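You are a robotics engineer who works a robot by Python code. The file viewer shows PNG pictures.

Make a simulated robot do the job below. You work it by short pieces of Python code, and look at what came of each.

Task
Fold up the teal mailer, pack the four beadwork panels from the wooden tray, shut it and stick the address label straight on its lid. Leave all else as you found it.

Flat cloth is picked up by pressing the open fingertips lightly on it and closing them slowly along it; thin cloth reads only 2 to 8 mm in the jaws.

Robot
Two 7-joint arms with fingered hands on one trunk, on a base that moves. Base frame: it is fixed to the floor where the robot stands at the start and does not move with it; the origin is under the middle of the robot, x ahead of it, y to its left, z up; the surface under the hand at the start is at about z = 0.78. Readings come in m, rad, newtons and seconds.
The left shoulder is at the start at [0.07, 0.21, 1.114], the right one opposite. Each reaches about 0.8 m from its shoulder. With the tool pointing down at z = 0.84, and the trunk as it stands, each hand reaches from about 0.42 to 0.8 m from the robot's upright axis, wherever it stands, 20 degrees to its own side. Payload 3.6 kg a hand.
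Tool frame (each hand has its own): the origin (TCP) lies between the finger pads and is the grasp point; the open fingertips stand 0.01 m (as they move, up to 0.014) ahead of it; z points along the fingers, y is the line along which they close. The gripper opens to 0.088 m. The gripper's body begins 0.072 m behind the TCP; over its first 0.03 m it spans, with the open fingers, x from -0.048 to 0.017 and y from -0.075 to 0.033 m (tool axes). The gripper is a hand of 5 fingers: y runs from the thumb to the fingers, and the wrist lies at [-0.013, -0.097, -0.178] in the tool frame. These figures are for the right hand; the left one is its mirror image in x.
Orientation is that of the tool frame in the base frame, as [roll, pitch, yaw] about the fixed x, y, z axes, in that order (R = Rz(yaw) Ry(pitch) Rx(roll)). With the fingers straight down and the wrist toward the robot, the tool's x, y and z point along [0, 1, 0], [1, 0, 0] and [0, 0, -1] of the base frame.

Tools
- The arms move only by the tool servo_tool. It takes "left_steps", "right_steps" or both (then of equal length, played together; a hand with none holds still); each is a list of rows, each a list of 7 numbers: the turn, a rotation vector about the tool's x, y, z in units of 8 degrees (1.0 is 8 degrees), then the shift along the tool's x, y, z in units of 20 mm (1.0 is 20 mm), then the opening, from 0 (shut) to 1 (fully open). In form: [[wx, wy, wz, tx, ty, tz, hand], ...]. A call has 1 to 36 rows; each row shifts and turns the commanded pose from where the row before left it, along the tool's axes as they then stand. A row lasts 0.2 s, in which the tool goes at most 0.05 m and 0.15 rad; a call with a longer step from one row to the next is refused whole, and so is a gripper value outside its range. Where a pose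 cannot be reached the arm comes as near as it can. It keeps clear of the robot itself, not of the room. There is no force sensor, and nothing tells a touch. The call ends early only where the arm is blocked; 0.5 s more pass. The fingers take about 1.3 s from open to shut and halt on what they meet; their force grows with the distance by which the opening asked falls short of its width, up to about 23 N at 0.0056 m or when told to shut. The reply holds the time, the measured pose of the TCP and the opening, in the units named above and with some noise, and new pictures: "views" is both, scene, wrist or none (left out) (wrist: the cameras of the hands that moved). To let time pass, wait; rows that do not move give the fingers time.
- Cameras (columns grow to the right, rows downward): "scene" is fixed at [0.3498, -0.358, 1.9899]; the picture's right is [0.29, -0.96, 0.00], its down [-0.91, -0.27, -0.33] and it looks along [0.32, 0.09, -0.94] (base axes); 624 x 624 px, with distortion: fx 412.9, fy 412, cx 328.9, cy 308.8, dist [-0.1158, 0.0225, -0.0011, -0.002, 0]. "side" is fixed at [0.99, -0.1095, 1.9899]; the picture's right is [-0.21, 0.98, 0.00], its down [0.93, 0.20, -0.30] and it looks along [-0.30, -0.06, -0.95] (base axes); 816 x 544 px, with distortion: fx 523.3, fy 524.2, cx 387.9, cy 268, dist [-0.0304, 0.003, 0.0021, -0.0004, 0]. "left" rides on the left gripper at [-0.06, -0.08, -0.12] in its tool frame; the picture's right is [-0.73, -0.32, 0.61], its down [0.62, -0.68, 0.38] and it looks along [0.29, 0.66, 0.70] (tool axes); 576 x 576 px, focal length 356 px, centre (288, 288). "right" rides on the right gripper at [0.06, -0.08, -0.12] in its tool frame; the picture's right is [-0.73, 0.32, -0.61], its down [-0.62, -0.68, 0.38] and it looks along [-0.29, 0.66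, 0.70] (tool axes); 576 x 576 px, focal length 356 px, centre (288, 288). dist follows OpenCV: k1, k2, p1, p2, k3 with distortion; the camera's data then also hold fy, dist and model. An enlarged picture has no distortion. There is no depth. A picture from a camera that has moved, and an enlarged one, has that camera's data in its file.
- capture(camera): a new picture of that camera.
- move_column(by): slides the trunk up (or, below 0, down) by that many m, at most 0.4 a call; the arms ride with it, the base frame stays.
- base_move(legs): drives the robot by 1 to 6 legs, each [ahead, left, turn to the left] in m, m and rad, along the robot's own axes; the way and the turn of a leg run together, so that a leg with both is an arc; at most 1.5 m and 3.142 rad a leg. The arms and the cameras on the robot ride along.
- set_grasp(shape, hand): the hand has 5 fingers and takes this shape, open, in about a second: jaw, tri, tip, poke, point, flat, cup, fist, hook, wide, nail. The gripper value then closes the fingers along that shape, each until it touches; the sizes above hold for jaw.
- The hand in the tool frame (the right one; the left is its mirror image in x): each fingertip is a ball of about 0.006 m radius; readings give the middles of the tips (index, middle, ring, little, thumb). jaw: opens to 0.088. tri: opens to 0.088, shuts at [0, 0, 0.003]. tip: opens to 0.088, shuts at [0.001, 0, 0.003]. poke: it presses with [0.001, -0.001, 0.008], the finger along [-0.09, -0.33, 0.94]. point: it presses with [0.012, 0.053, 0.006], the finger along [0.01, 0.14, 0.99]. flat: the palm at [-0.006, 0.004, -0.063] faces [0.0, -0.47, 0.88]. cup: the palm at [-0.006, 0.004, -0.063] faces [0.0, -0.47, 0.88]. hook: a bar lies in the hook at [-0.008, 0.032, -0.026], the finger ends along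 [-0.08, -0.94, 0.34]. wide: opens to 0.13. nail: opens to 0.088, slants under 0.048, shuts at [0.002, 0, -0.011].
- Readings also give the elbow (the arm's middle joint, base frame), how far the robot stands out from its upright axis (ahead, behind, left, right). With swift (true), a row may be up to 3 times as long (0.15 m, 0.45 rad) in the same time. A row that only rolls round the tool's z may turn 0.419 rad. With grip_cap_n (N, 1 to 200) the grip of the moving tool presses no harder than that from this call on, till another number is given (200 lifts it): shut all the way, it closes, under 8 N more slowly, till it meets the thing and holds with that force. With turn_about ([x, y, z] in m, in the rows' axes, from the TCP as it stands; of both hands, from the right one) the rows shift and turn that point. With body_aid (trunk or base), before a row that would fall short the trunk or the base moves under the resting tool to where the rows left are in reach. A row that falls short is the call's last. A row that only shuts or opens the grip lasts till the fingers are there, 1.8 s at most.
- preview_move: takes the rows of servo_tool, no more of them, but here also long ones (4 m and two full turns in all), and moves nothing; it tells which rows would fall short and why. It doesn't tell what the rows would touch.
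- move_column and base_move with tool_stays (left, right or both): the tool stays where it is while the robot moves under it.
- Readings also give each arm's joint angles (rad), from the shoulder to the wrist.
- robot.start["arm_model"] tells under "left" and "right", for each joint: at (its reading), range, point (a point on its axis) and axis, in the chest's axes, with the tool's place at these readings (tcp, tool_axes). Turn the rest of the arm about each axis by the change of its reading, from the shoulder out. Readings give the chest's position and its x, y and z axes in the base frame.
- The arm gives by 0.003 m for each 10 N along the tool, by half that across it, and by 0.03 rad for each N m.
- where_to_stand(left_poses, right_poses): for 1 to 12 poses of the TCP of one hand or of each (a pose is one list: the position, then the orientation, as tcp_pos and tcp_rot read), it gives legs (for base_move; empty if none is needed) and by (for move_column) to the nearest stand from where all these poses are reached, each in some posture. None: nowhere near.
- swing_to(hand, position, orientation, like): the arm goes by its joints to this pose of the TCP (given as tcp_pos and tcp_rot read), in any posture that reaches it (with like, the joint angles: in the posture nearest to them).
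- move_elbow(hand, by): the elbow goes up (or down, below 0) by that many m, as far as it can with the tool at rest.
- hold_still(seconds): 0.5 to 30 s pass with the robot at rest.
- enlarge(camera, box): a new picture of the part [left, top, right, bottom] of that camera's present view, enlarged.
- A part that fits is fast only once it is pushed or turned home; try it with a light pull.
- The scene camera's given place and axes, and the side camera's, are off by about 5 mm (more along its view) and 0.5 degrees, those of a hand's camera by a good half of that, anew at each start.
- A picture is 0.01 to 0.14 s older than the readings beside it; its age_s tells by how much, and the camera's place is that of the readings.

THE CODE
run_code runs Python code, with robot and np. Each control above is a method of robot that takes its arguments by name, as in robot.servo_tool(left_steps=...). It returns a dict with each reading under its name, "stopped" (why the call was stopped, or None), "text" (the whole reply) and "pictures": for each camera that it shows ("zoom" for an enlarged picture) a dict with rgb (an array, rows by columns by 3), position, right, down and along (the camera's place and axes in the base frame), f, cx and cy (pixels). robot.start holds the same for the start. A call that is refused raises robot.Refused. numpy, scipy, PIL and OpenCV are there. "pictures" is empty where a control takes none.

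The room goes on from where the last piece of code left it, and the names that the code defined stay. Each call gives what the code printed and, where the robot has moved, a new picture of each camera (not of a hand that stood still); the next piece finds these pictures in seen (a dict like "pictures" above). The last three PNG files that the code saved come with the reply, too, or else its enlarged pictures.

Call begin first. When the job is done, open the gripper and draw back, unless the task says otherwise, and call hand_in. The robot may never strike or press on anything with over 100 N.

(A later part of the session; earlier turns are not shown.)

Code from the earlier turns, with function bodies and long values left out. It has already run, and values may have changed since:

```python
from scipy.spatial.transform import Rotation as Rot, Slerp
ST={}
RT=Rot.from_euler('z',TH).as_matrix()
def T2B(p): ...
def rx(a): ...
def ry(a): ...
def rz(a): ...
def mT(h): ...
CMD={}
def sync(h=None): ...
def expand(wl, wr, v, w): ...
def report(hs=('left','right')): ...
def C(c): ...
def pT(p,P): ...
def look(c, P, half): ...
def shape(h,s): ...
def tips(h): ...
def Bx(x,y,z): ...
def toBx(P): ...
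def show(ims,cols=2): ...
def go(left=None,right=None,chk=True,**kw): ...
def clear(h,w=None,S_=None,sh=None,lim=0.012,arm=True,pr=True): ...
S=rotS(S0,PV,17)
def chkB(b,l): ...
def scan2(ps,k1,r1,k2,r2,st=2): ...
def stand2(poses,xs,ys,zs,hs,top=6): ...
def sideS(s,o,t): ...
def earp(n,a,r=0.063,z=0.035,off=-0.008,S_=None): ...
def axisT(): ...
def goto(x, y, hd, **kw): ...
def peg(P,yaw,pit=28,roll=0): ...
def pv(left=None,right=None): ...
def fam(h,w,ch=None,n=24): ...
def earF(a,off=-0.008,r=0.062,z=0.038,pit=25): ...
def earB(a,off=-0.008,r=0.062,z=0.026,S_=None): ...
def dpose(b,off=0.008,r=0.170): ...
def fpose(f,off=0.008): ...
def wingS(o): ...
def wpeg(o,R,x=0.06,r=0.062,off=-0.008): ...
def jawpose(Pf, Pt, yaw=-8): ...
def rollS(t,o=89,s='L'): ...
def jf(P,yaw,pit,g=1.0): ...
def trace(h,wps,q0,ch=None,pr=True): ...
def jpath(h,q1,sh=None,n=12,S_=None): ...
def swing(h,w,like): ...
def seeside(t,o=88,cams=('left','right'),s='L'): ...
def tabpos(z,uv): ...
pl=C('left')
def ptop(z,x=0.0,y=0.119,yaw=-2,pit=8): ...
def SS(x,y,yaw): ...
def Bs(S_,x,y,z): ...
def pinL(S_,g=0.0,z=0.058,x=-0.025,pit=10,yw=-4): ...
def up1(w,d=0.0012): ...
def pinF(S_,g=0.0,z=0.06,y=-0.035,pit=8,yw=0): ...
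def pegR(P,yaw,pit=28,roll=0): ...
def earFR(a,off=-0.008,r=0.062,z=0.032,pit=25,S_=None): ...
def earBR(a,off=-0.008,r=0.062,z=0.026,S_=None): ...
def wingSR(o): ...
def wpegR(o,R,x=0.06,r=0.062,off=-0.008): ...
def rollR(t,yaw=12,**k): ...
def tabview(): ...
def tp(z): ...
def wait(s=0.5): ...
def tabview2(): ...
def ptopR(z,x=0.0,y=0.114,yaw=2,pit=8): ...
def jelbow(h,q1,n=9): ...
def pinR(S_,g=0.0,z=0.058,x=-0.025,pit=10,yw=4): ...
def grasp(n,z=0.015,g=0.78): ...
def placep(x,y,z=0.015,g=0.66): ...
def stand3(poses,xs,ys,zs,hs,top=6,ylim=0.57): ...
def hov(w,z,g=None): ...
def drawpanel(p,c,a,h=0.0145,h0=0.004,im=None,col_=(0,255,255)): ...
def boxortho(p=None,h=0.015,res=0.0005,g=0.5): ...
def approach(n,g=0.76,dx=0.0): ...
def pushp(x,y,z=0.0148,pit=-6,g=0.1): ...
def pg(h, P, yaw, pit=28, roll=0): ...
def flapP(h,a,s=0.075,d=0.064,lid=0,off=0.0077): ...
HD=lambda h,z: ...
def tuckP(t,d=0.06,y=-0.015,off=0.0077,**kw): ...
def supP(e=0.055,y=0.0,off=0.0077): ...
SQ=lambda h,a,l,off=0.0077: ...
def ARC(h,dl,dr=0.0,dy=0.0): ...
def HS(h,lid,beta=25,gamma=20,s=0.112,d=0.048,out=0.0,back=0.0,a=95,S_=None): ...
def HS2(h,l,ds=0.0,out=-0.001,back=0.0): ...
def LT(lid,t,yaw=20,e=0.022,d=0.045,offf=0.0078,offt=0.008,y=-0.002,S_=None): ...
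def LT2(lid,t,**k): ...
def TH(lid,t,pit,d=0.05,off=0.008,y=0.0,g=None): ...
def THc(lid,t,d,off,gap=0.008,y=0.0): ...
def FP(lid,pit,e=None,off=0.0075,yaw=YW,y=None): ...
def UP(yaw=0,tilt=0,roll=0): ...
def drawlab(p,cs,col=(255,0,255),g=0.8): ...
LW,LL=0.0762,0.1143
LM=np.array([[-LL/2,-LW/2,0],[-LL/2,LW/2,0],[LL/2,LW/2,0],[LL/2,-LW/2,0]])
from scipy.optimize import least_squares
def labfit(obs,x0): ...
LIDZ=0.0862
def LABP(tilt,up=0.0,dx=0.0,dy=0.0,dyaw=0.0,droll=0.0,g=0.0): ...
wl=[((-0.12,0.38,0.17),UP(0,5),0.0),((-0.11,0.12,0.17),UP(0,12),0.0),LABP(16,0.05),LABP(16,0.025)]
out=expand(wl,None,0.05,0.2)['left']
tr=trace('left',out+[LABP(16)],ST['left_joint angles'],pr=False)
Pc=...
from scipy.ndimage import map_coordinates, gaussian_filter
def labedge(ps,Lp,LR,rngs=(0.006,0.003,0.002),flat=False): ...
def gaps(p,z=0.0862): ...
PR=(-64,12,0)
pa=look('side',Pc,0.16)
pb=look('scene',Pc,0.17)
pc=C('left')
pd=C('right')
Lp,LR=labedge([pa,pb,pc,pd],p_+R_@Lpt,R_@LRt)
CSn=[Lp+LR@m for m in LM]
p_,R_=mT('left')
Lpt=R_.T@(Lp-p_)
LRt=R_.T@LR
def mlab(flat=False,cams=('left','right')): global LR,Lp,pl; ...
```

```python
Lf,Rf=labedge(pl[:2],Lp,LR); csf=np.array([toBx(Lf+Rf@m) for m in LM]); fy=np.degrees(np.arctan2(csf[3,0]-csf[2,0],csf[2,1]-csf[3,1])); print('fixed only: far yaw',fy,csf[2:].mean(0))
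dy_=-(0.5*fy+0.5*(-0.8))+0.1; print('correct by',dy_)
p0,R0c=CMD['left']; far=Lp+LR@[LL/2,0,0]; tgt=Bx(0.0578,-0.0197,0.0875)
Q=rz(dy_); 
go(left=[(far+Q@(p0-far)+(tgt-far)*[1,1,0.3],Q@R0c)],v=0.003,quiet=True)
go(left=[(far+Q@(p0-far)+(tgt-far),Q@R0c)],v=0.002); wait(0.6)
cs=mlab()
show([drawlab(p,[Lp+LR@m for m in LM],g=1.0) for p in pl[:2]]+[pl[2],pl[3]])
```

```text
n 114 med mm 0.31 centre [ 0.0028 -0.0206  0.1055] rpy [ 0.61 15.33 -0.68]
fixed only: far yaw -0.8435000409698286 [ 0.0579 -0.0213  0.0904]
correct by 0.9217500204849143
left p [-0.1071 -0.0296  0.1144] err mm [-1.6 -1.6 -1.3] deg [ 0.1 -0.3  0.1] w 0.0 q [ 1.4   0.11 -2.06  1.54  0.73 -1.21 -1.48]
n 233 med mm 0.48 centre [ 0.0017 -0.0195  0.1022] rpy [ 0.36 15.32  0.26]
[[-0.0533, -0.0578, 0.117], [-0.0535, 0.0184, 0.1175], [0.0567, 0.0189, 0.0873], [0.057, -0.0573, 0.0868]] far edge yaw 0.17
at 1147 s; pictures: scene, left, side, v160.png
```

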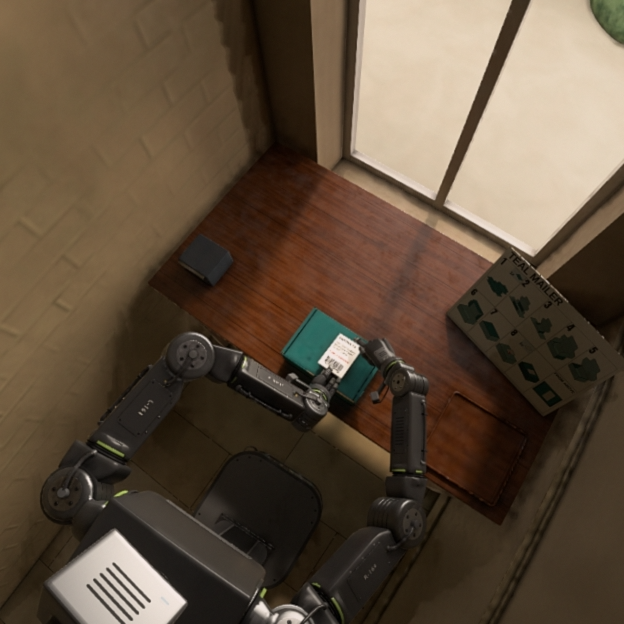

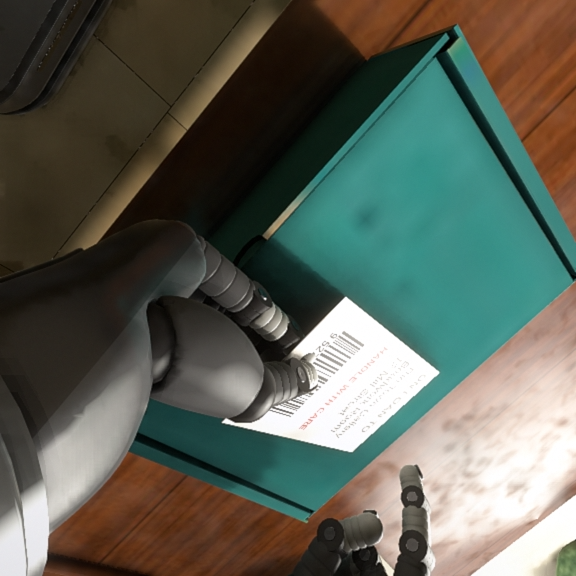

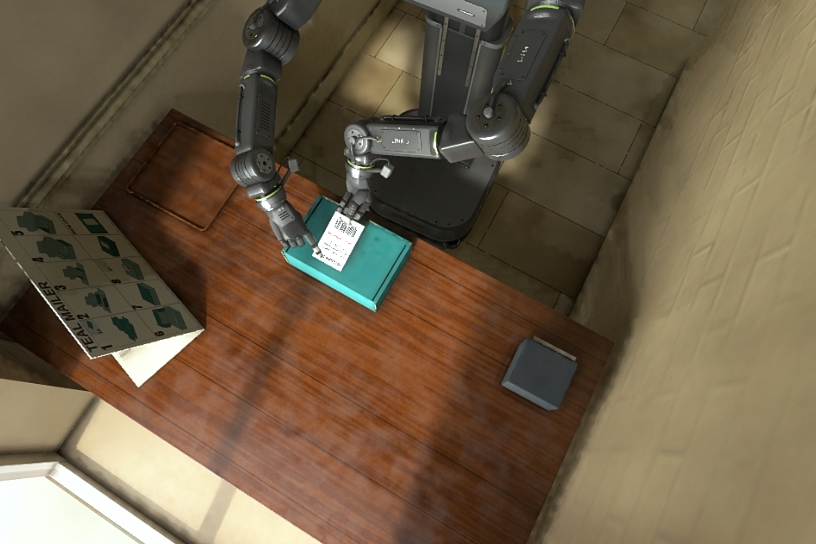

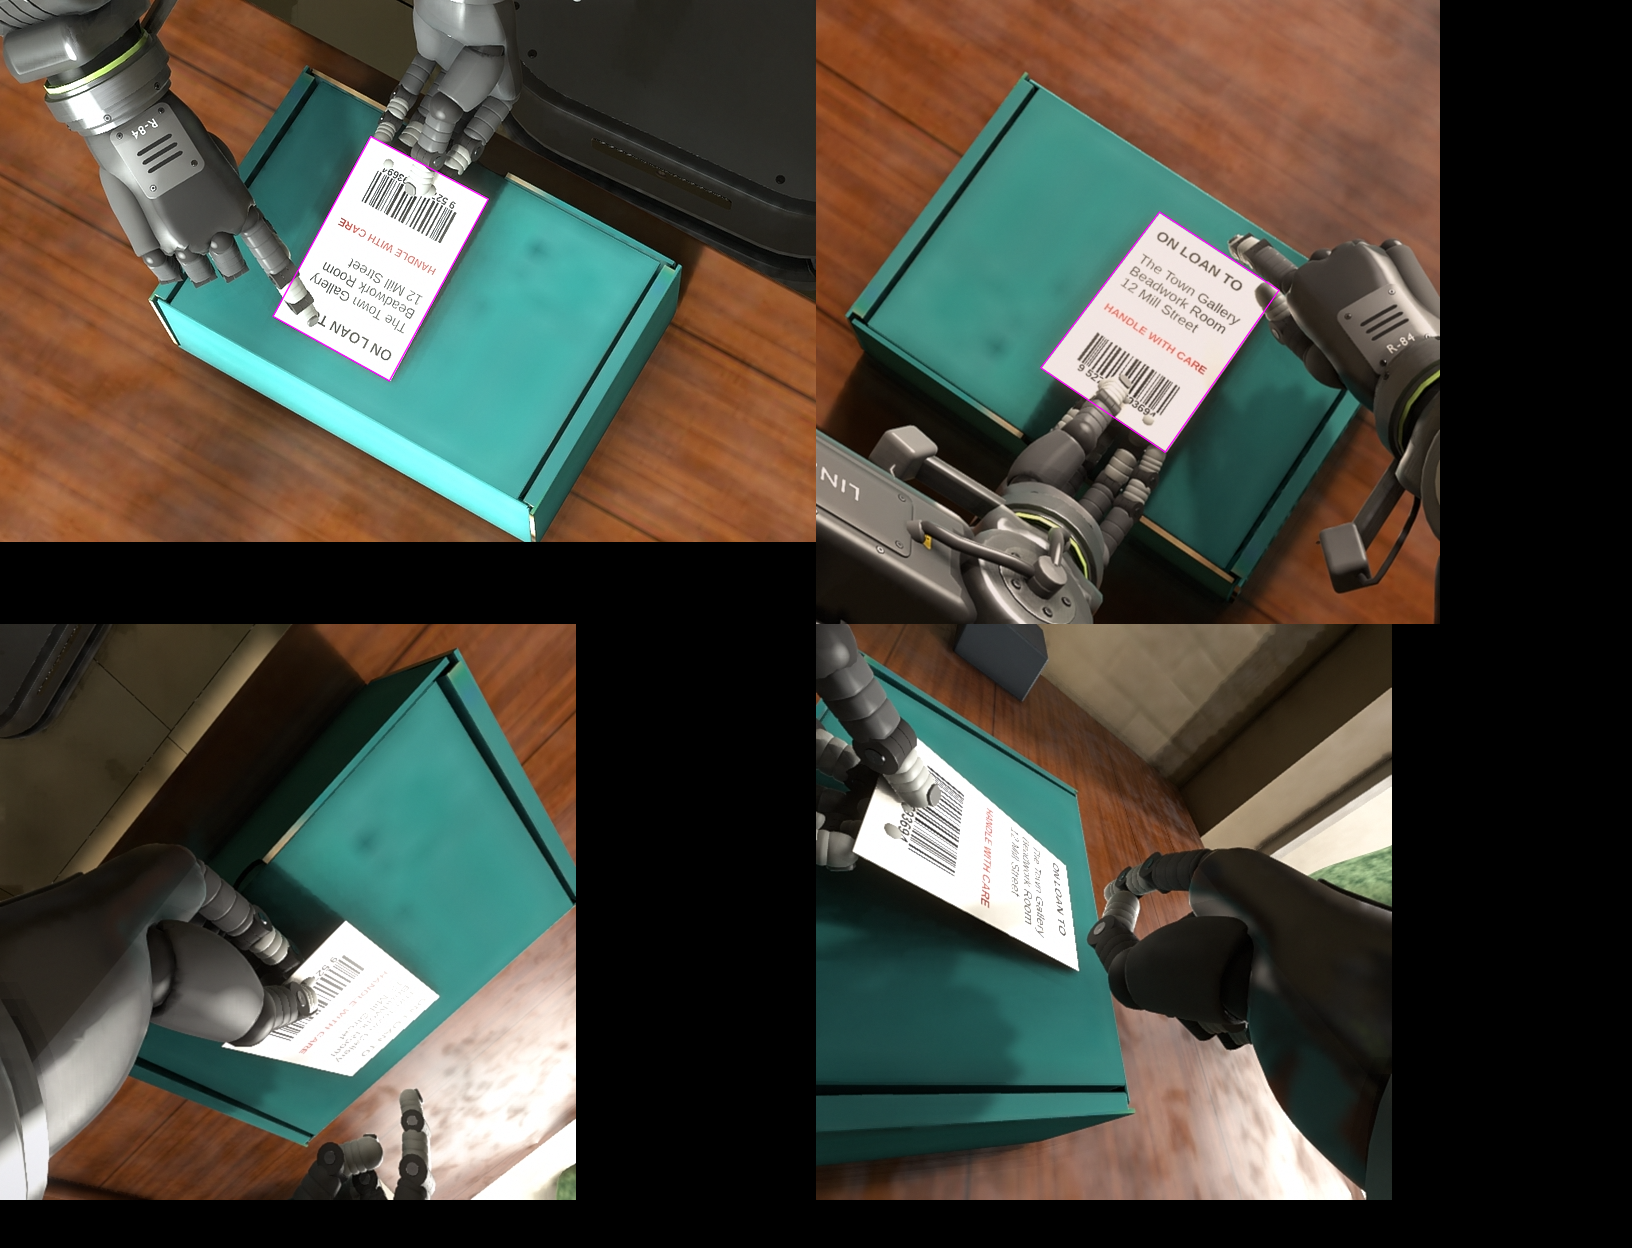

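```python
PF=lambda x,y,z: pg('right',Bx(x,y,z),*PR)
sync('right'); go(right=[PF(0.0505,-0.0197,0.104)],v=0.008); wait(0.5); print(toBx(tips('right')[0]))
err=np.array([0.0505,-0.0197,0.104])-toBx(tips('right')[0]); err[2]=0
go(right=[PF(0.0505+err[0],-0.0197+err[1],0.0905)],v=0.003); wait(0.5); print(toBx(tips('right')[0]))
im1=C('right'); im2=C('left')
p0=CMD['left'][0]
go(left=[(p0+[-0.001,0,0.004],None,0.14)],v=0.002); wait(0.7); print(ST['left_fingertips'])
im3=C('right')
go(left=[(p0+[-0.012,0,0.002],),(p0+[-0.024,0,-0.001],),(p0+[-0.04,0,0.0],)],v=0.003); wait(0.6)
show([im1,im2,im3,C('right'),C('left'),look('scene',Pc,0.14)],cols=3)
```

```text
right p [-0.021  -0.084   0.0909] err mm [ 1.6  0.2 -1.3] deg [-0.1  0.1  0.1] w 0.0805 q [ 0.91  0.35 -0.98  0.95  1.53 -0.8  -0.91]
[ 0.0514 -0.0199  0.102 ]
right p [-0.022  -0.0847  0.0793] err mm [ 1.5 -0.7  0.6] deg [ 0.3 -0.1  0. ] w 0.0 q [ 0.89  0.34 -0.97  0.91  1.55 -0.78 -0.96]
[ 0.0524 -0.0208  0.0923]
left p [-0.107  -0.0274  0.1187] err mm [-0.4  0.7 -1. ] deg [ 0.1 -0.3  0.1] w 0.0141 q [ 1.41  0.12 -2.05  1.55  0.74 -1.22 -1.48]
[[-0.0053, 0.0131, 0.004], [0.0092, 0.012, 0.003], [0.0232, 0.0115, -0.0003], [0.0352, 0.0151, -0.0099], [0.0005, -0.0128, 0.0021]]
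left p [-0.1456 -0.0283  0.1146] err mm [-0.  -0.3 -1.1] deg [ 0.1 -0.3  0.3] w 0.0129 q [ 1.4   0.13 -2.07  1.69  0.68 -1.31 -1.38]
at 1157 s; pictures: scene, right, left, side, v161.png
```

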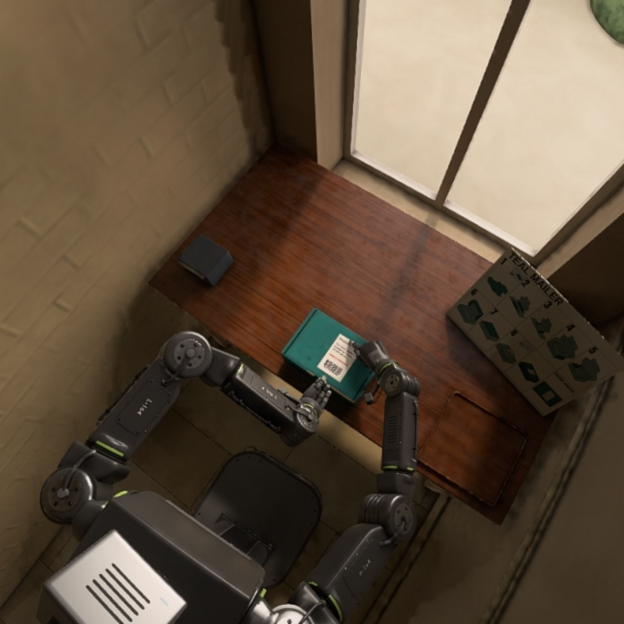

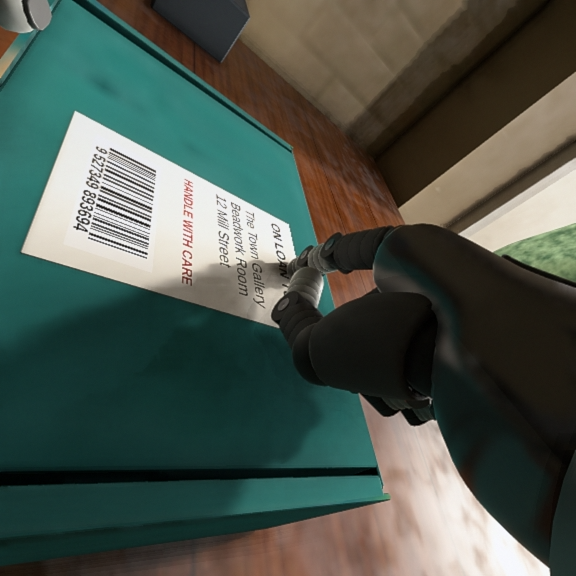

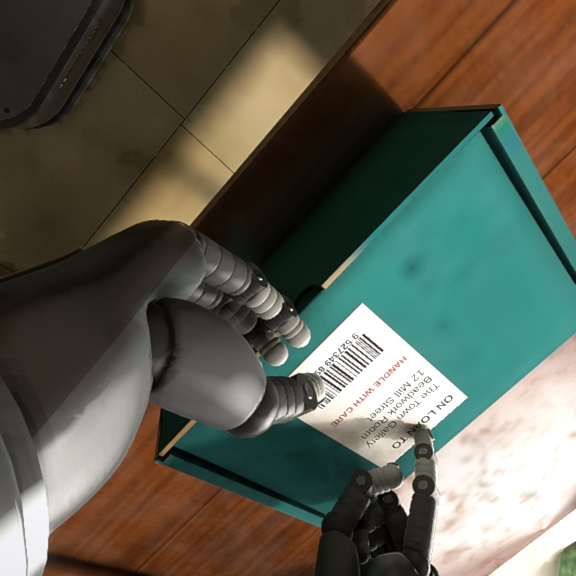

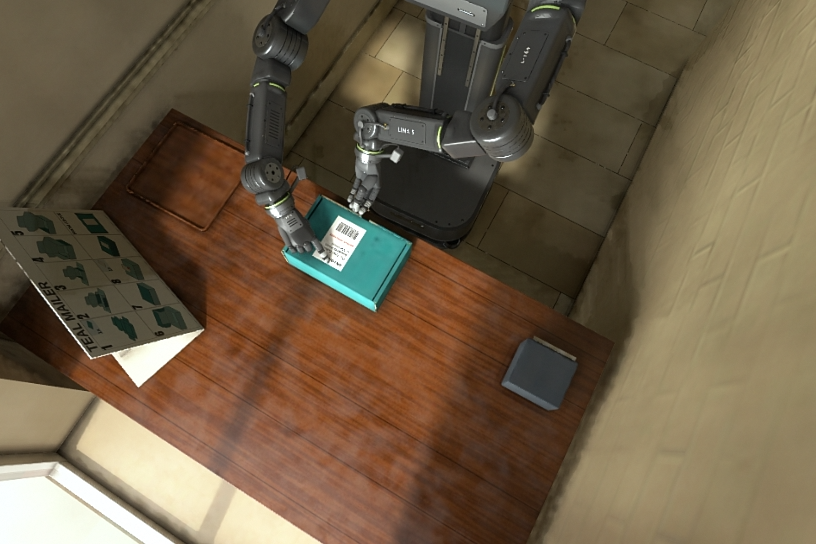

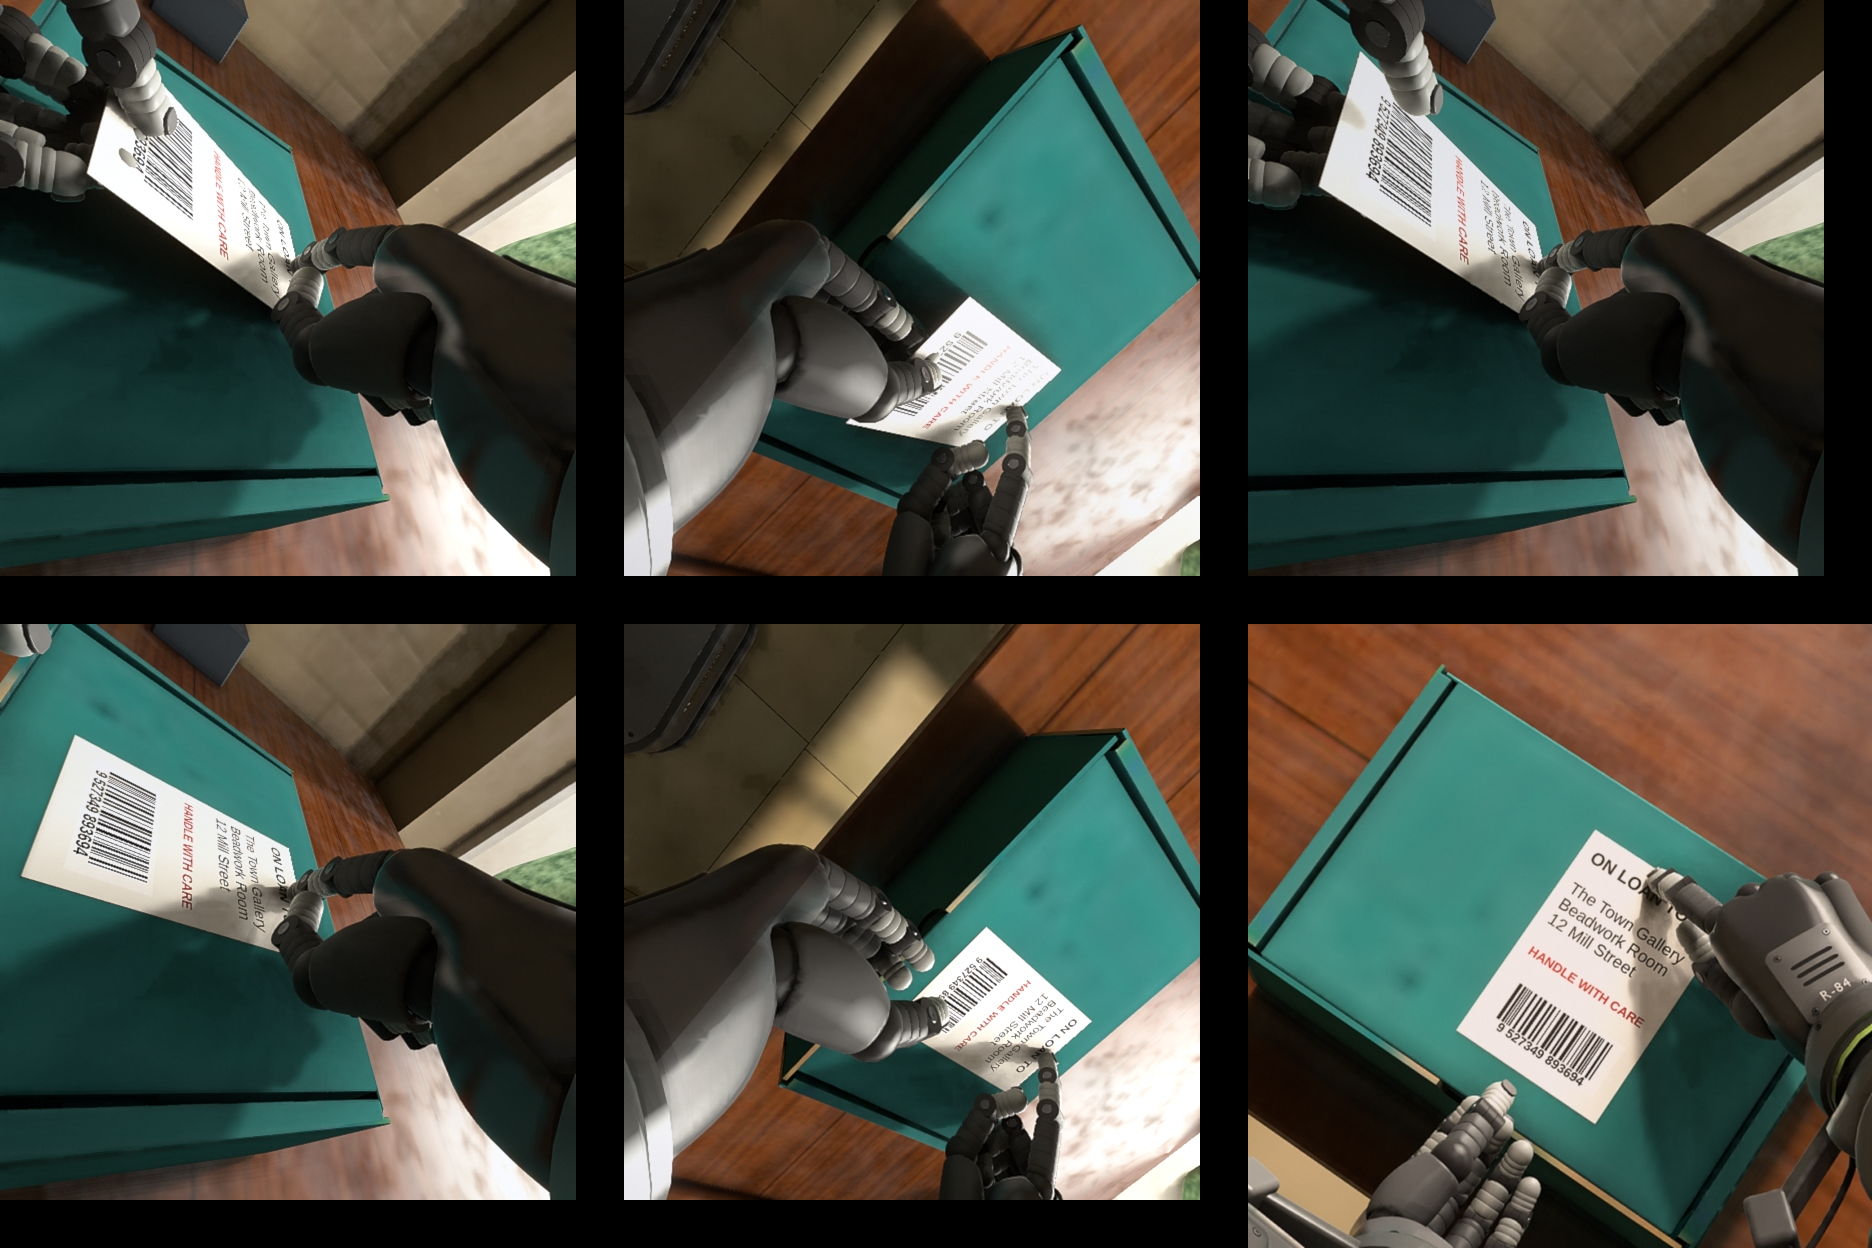

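```python
p0=CMD['left'][0]
go(left=[(p0+[0.0,0.03,0.03],),((-0.15,0.20,0.18),UP(0,8),0.5)],v=0.02)
go(right=[PF(0.0505+err[0],-0.0197+err[1],0.099)],v=0.003); go(right=[PF(0.03,-0.10,0.13)],v=0.02); wait(0.5)
Lp=Bx(0,-0.02,0.0865); LR=rz(S['yaw']); Pc=Bx(0,0,0.085)
cs=mlab(flat=True,cams=('right',)); gaps(pl[0]); gaps(pl[1])
show([drawlab(p,[Lp+LR@m for m in LM],g=1.0) for p in pl])
```

```text
left p [-0.1511  0.1981  0.1784] err mm [-1.1 -1.9 -1.6] deg [-0.3 -0.   0.2] w 0.0425 q [ 1.55  0.97 -2.17  2.16  0.26 -1.   -1.4 ]
right p [-0.0222 -0.0828  0.0856] err mm [ 1.3  1.2 -1.6] deg [-0.3  0.1  0.1] w 0.0001 q [ 0.91  0.35 -0.99  0.94  1.54 -0.79 -0.92]
right p [-0.0438 -0.1663  0.1178] err mm [ 0.1 -2.  -0.4] deg [-0.2  0.   0.1] w 0.0001 q [ 0.84  0.6  -0.92  1.2   1.59 -0.88 -0.89]
n 216 med mm 0.81 centre [-0.0012 -0.0197  0.0848] rpy [ 0.56 -1.72  0.02]
[[-0.0583, -0.0578, 0.0827], [-0.0583, 0.0184, 0.0835], [0.0559, 0.0184, 0.0869], [0.056, -0.0577, 0.0861]] far edge yaw 0.03
gap lines (deg,y,sd) [[0.0329, 0.116, 0.0], [-0.2461, -0.1125, 0.0009]]
gap lines (deg,y,sd) [[0.2925, 0.1133, 0.0], [0.3092, -0.115, 0.001]]
at 1165 s; pictures: scene, right, left, side, v162.png
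```

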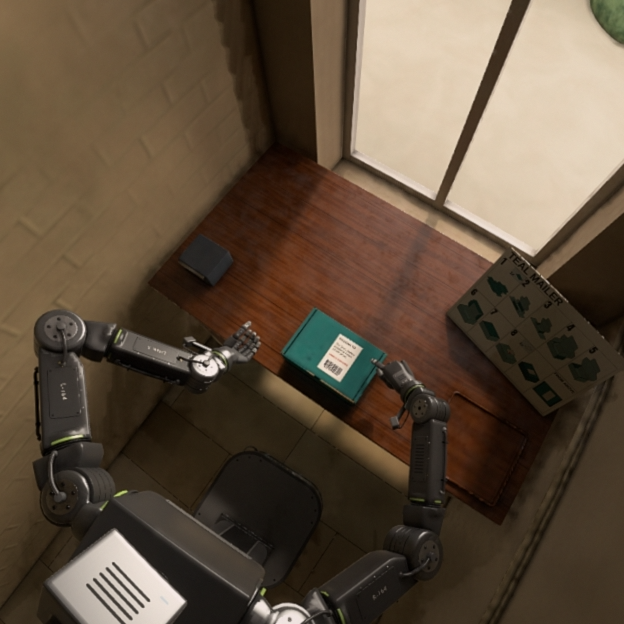

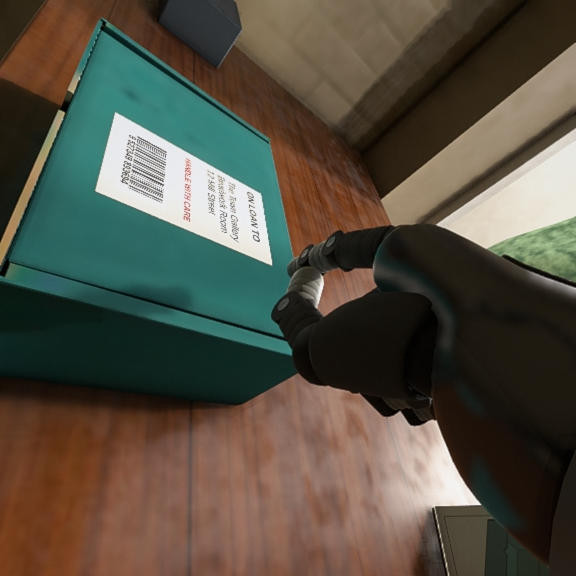

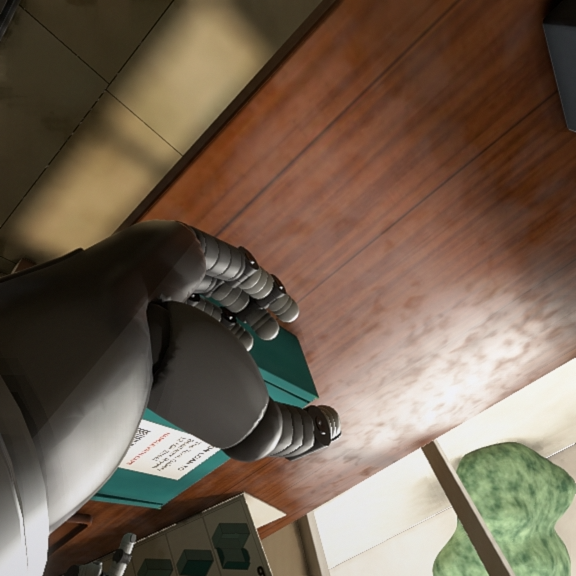

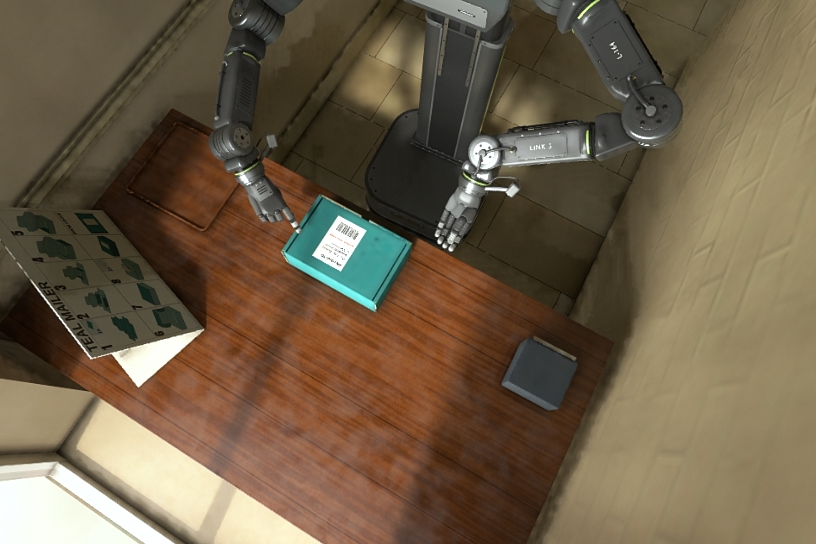

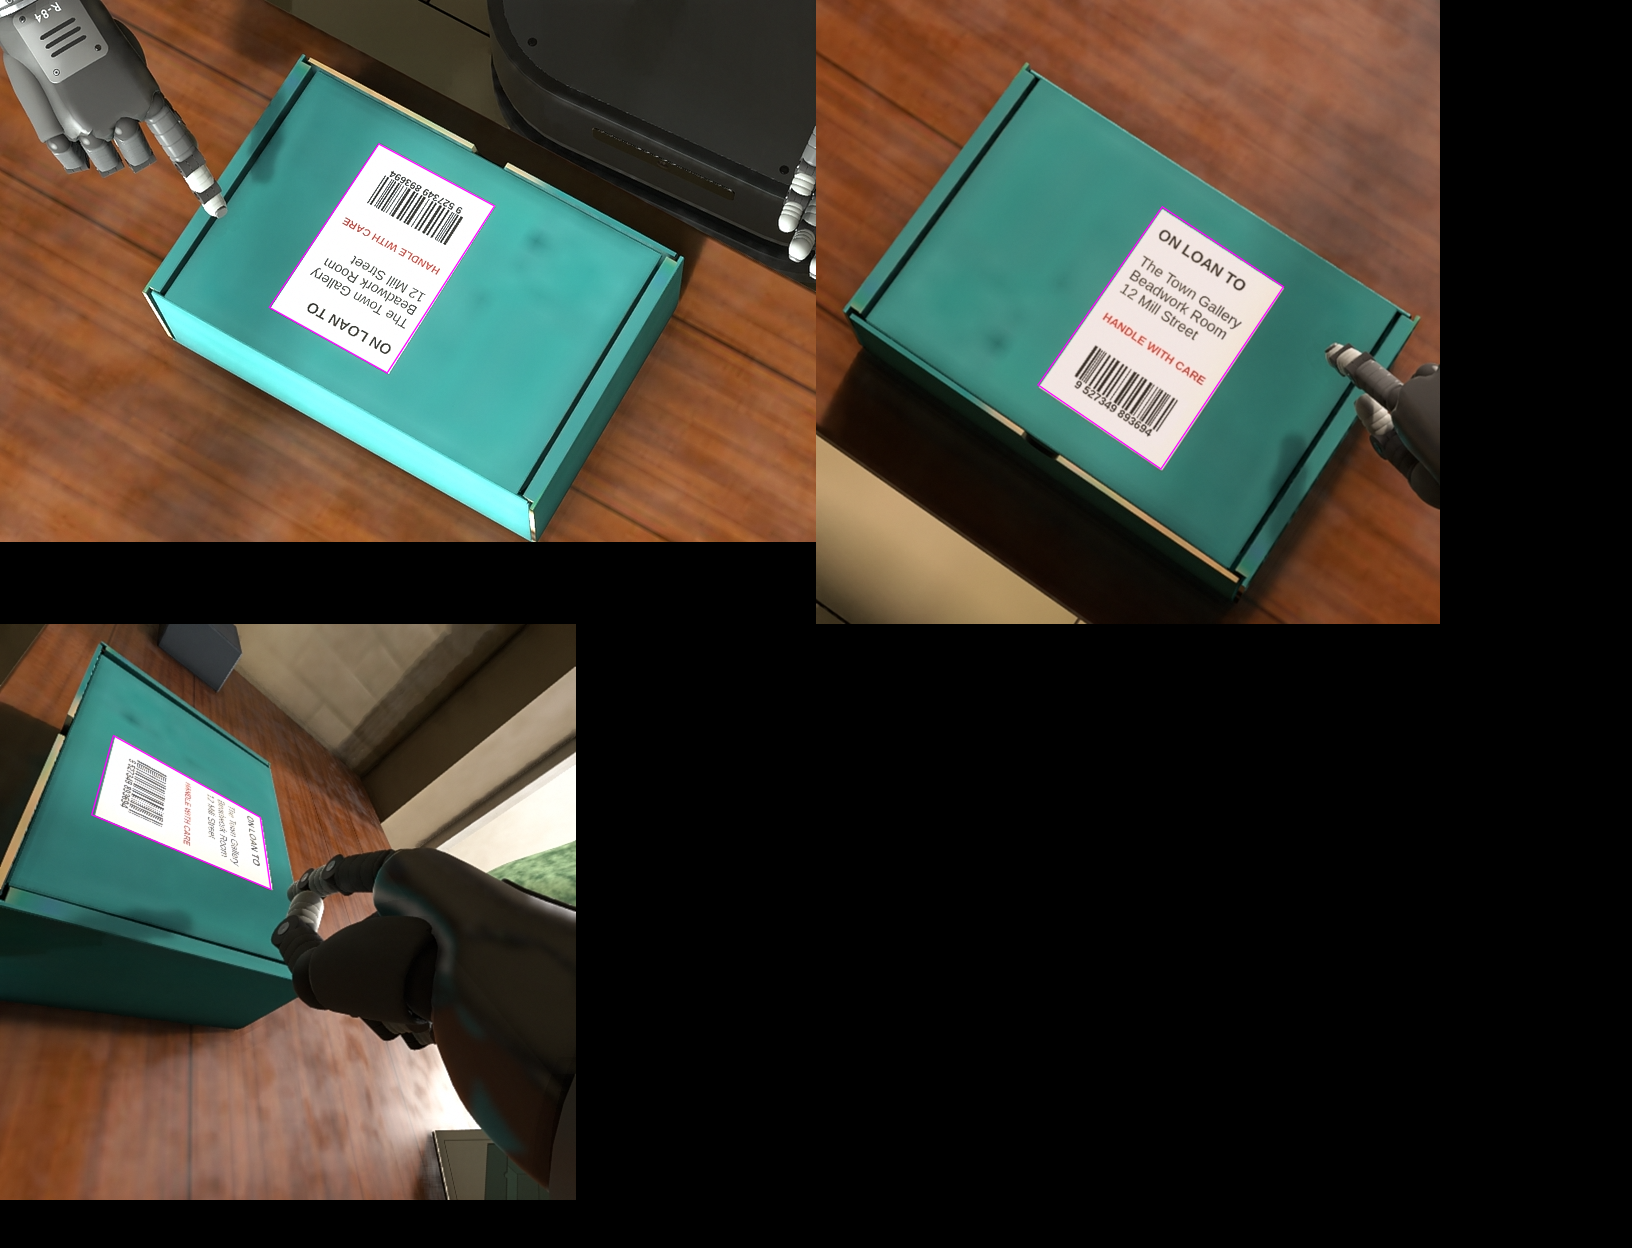

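```python
def zc(x): return 0.0850+0.03*x+0.0062
def press(x,y,over=0.006,t=0.8):
    go(right=[PF(x,y,zc(x)+0.008)],v=0.02,quiet=True); go(right=[PF(x,y,zc(x)-over)],v=0.004,quiet=True); wait(t)
    tp=toBx(tips('right')[0]); e=(mT('right')[0]-CMD['right'][0])[2]; print(np.round(tp,4),'give mm %.1f'%(e*1000))
    go(right=[PF(x,y,zc(x)+0.008)],v=0.005,quiet=True)
sync('right')
press(0.0,-0.0197,t=1.5)
for x,y in ((-0.044,-0.0197),(-0.044,0.006),(0.0,0.006),(0.042,0.006),(0.042,-0.0197),(0.042,-0.046),(0.0,-0.046),(-0.044,-0.046)): press(x,y)
go(right=[PF(0.03,-0.10,0.13)],v=0.02); wait(0.5)
cs=mlab(flat=True,cams=('right',)); gaps(pl[0]); gaps(pl[1])
show([p for p in pl])
```

```text
[ 0.0023 -0.0196  0.0868] give mm 2.2
[-0.0426 -0.0198  0.0874] give mm 3.2
[-0.042   0.0067  0.0862] give mm 1.9
[0.0015 0.0073 0.0886] give mm 2.8
[0.0433 0.0084 0.0893] give mm 3.5
[ 0.0428 -0.018   0.0902] give mm 3.3
[ 0.0449 -0.0447  0.089 ] give mm 3.1
[ 0.0012 -0.0445  0.0876] give mm 3.1
[-0.0429 -0.0453  0.0868] give mm 2.3
right p [-0.0435 -0.1619  0.1215] err mm [0.4 2.4 3.3] deg [ 0.2 -0.3 -0. ] w 0.0805 q [ 0.84  0.6  -0.91  1.21  1.58 -0.87 -0.88]
n 216 med mm 0.41 centre [-0.0014 -0.0199  0.0827] rpy [ 0.46 -1.89  0.14]
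[[-0.0584, -0.0581, 0.0805], [-0.0586, 0.0181, 0.0811], [0.0556, 0.0183, 0.0849], [0.0558, -0.0579, 0.0843]] far edge yaw 0.16
gap lines (deg,y,sd) [[0.0056, 0.116, 0.0], [-0.5795, -0.1127, 0.0015]]
gap lines (deg,y,sd) [[0.3668, 0.1132, 0.0], [0.8144, -0.1147, 0.0017]]
at 1205 s; pictures: scene, right, side, v163.png
```

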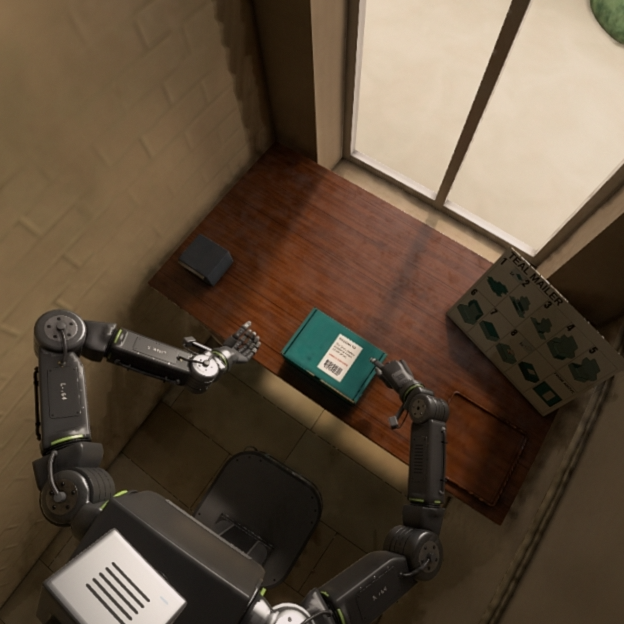

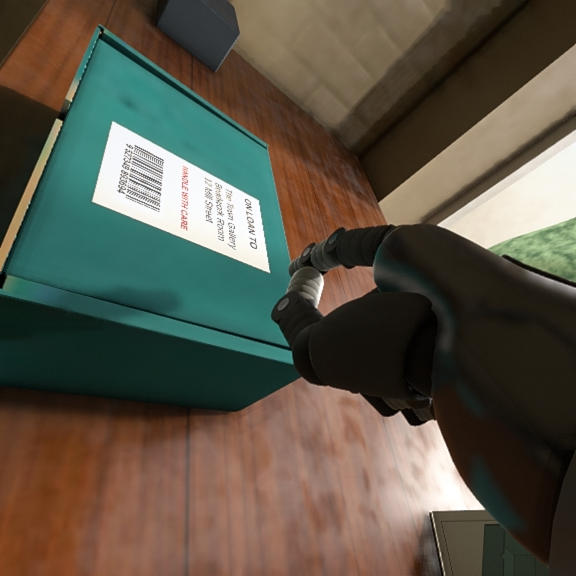

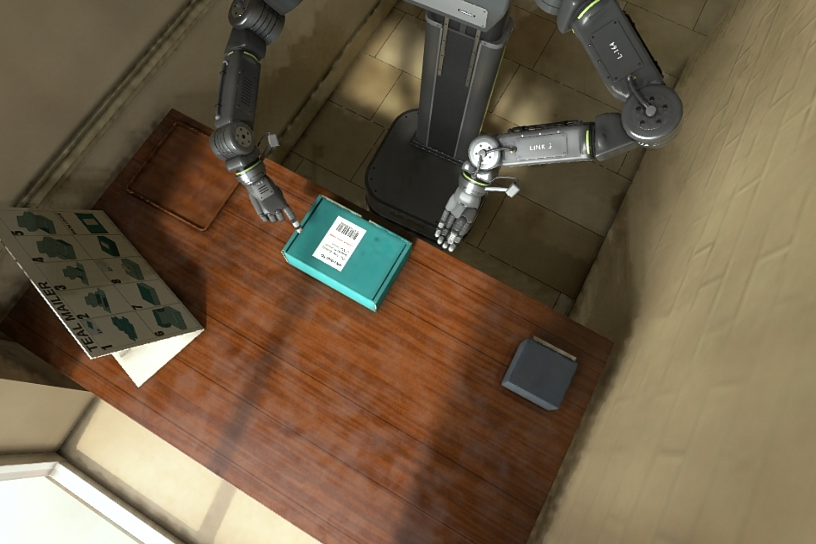

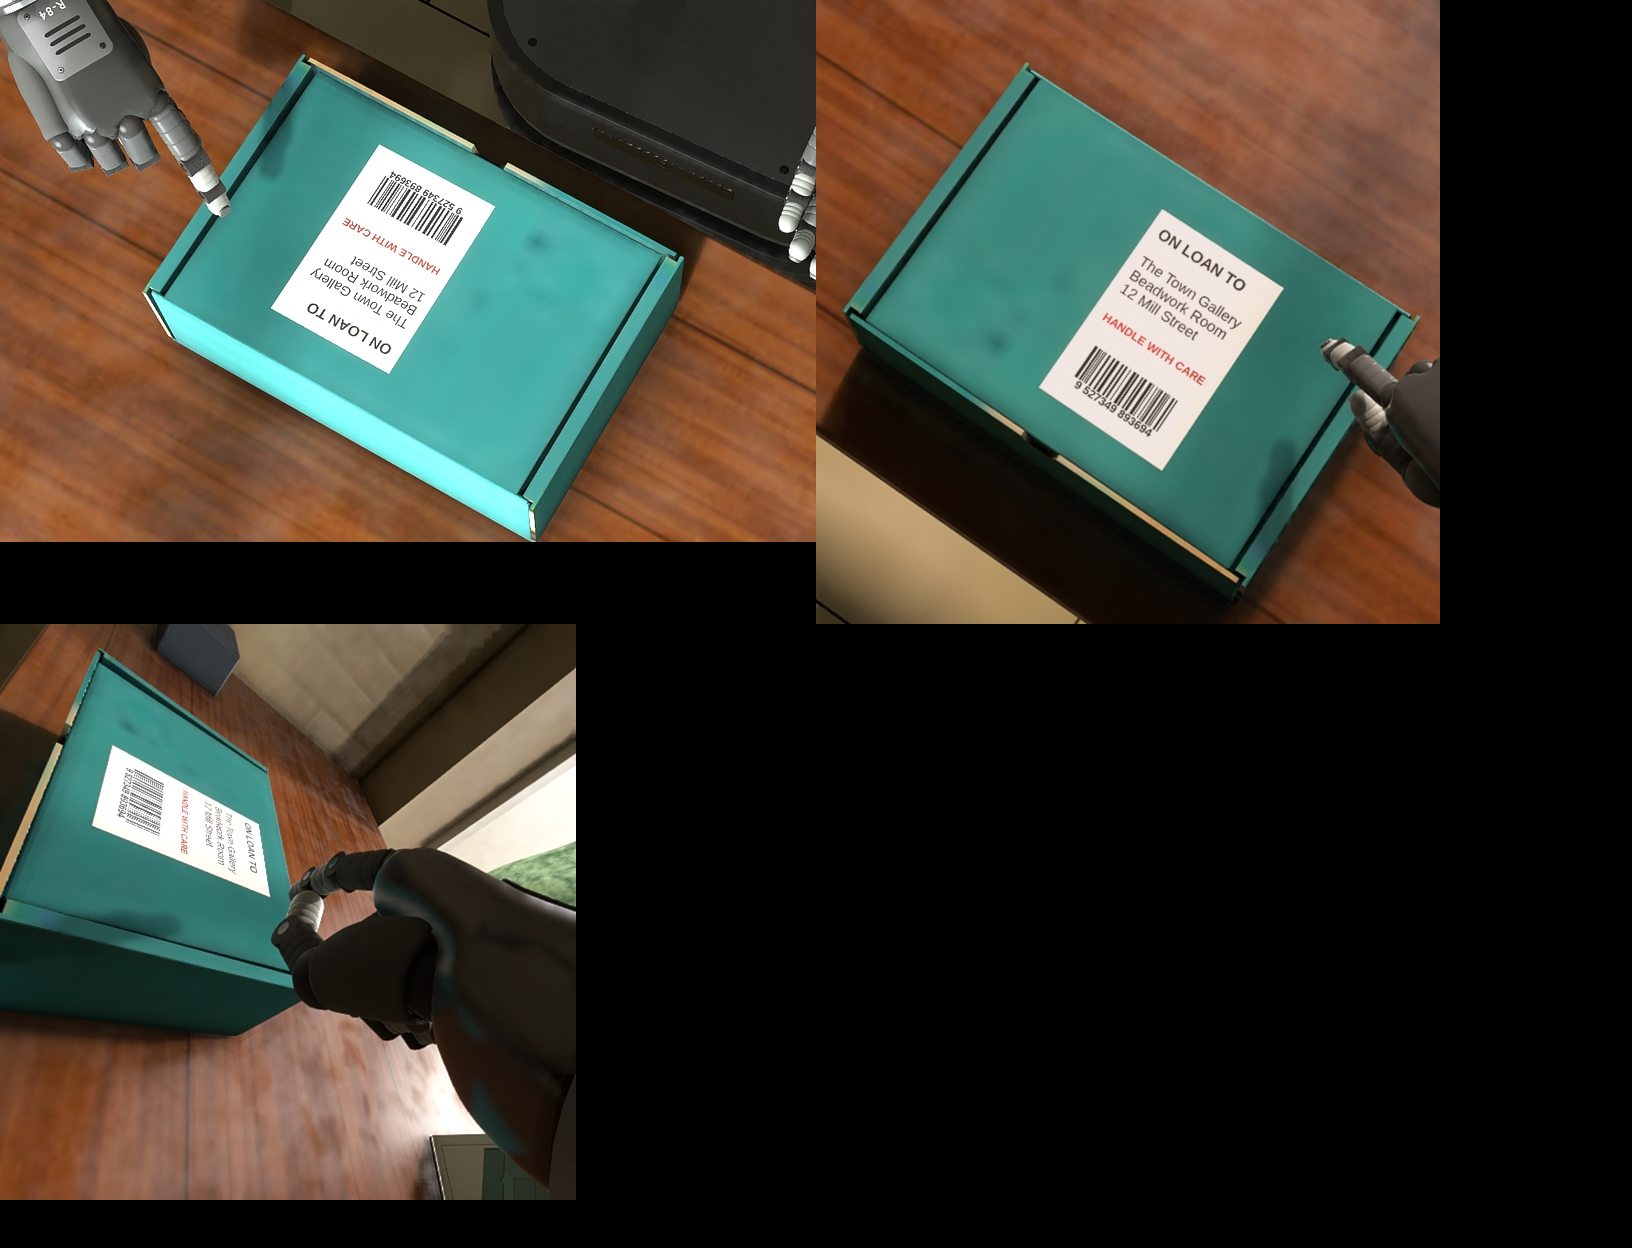

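```python
sync()
report()
try:
    r=go(right=[pg('right',Bx(-0.08,-0.25,0.22),-60,15,0)])
except Exception as e:
    print('ERR',e)
report()
```

```text
left p [-0.151   0.1978  0.1782] err mm [0. 0. 0.] deg [0. 0. 0.] w 0.0425 q [ 1.55  0.96 -2.17  2.16  0.26 -1.   -1.4 ]
right p [-0.0435 -0.1615  0.1216] err mm [0. 0. 0.] deg [0. 0. 0.] w 0.0805 q [ 0.84  0.6  -0.91  1.22  1.58 -0.87 -0.87]
right p [-0.1575 -0.3127  0.2056] err mm [ 1.2 -1.1  0.1] deg [ 0.2  0.1 -0.1] w 0.0805 q [ 0.51  1.26 -0.67  1.78  1.94 -0.8  -0.89]
left p [-0.1505  0.1977  0.1784] err mm [ 0.4 -0.1  0.2] deg [ 0.1 -0.1  0. ] w 0.0425 q [ 1.55  0.96 -2.17  2.15  0.26 -1.   -1.4 ]
right p [-0.1575 -0.3127  0.2056] err mm [ 1.2 -1.1  0.1] deg [ 0.2  0.1 -0.1] w 0.0805 q [ 0.51  1.26 -0.67  1.78  1.94 -0.8  -0.89]
at 1208 s; pictures: scene, right, side
```

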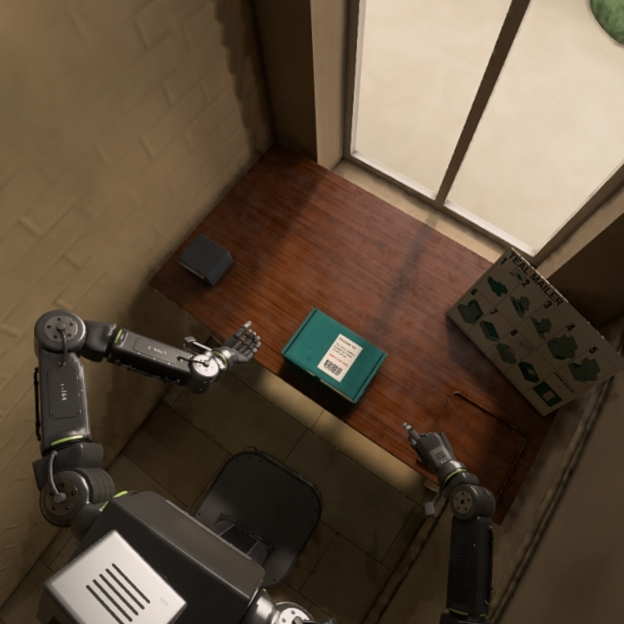

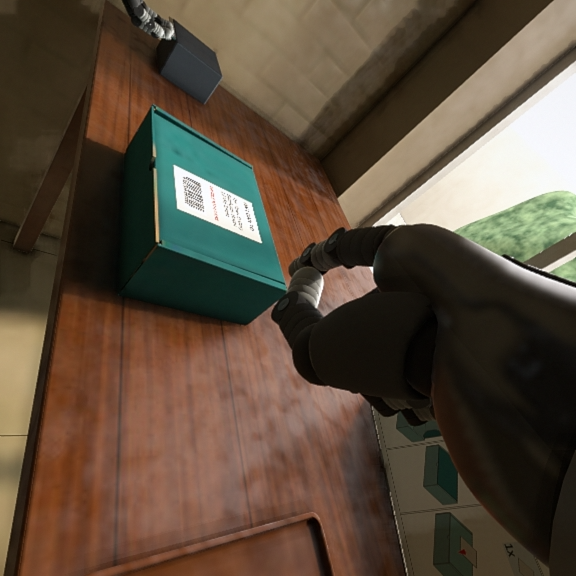

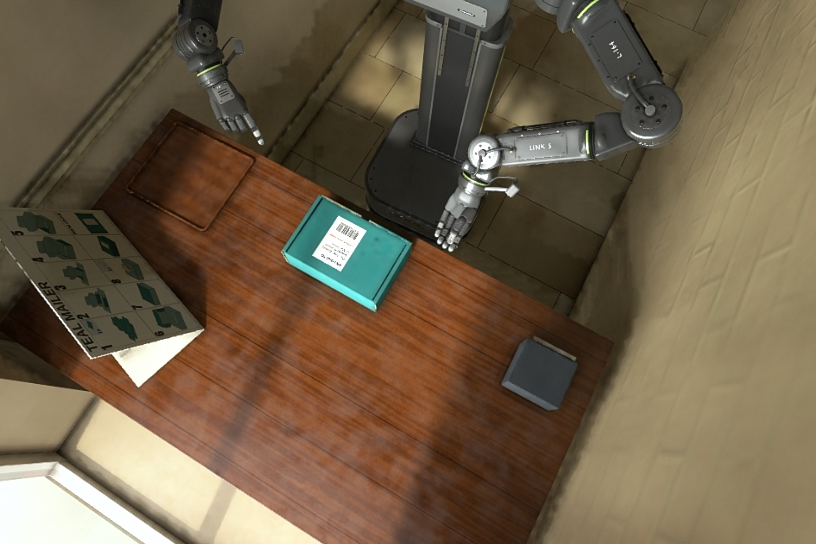

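```python
shape('right','jaw')
sync()
go(left=[(None,None,1.0)],right=[(None,None,1.0)],grip_cap_n=200)
wait(5)
report()
from PIL import Image
a=robot.enlarge(camera='scene',box=[265,285,405,425])['pictures']['zoom']['rgb']
b=robot.enlarge(camera='side',box=[270,175,430,335])['pictures']['zoom']['rgb']
c=robot.enlarge(camera='scene',box=[440,240,624,424])['pictures']['zoom']['rgb']
Image.fromarray(a).save('f1.png');Image.fromarray(b).save('f2.png');Image.fromarray(c).save('f3.png')
```

```text
right jaw 0.0813 [[0.0049, 0.0489, 0.0012], [-0.0089, 0.046, 0.0045], [-0.0231, 0.0396, 0.0025], [-0.0355, 0.0366, -0.0113], [0.0005, -0.0467, 0.002]]
left p [-0.1501  0.1983  0.1775] err mm [ 0.7  0.6 -1.2] deg [0.  0.  0.1] w 0.0821 q [ 1.55  0.97 -2.17  2.15  0.26 -1.   -1.4 ]
right p [-0.1578 -0.3126  0.2056] err mm [-0.   0.1  0. ] deg [0. 0. 0.] w 0.0868 q [ 0.51  1.26 -0.67  1.78  1.94 -0.8  -0.89]
left p [-0.1502  0.1982  0.1778] err mm [ 0.6  0.6 -0.9] deg [0. 0. 0.] w 0.0821 q [ 1.55  0.97 -2.17  2.15  0.26 -1.   -1.4 ]
right p [-0.1578 -0.3127  0.2056] err mm [0. 0. 0.] deg [0. 0. 0.] w 0.0868 q [ 0.51  1.26 -0.67  1.78  1.94 -0.8  -0.89]
at 1220 s; pictures: scene, right, left, side, f1.png, f2.png, f3.png
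```

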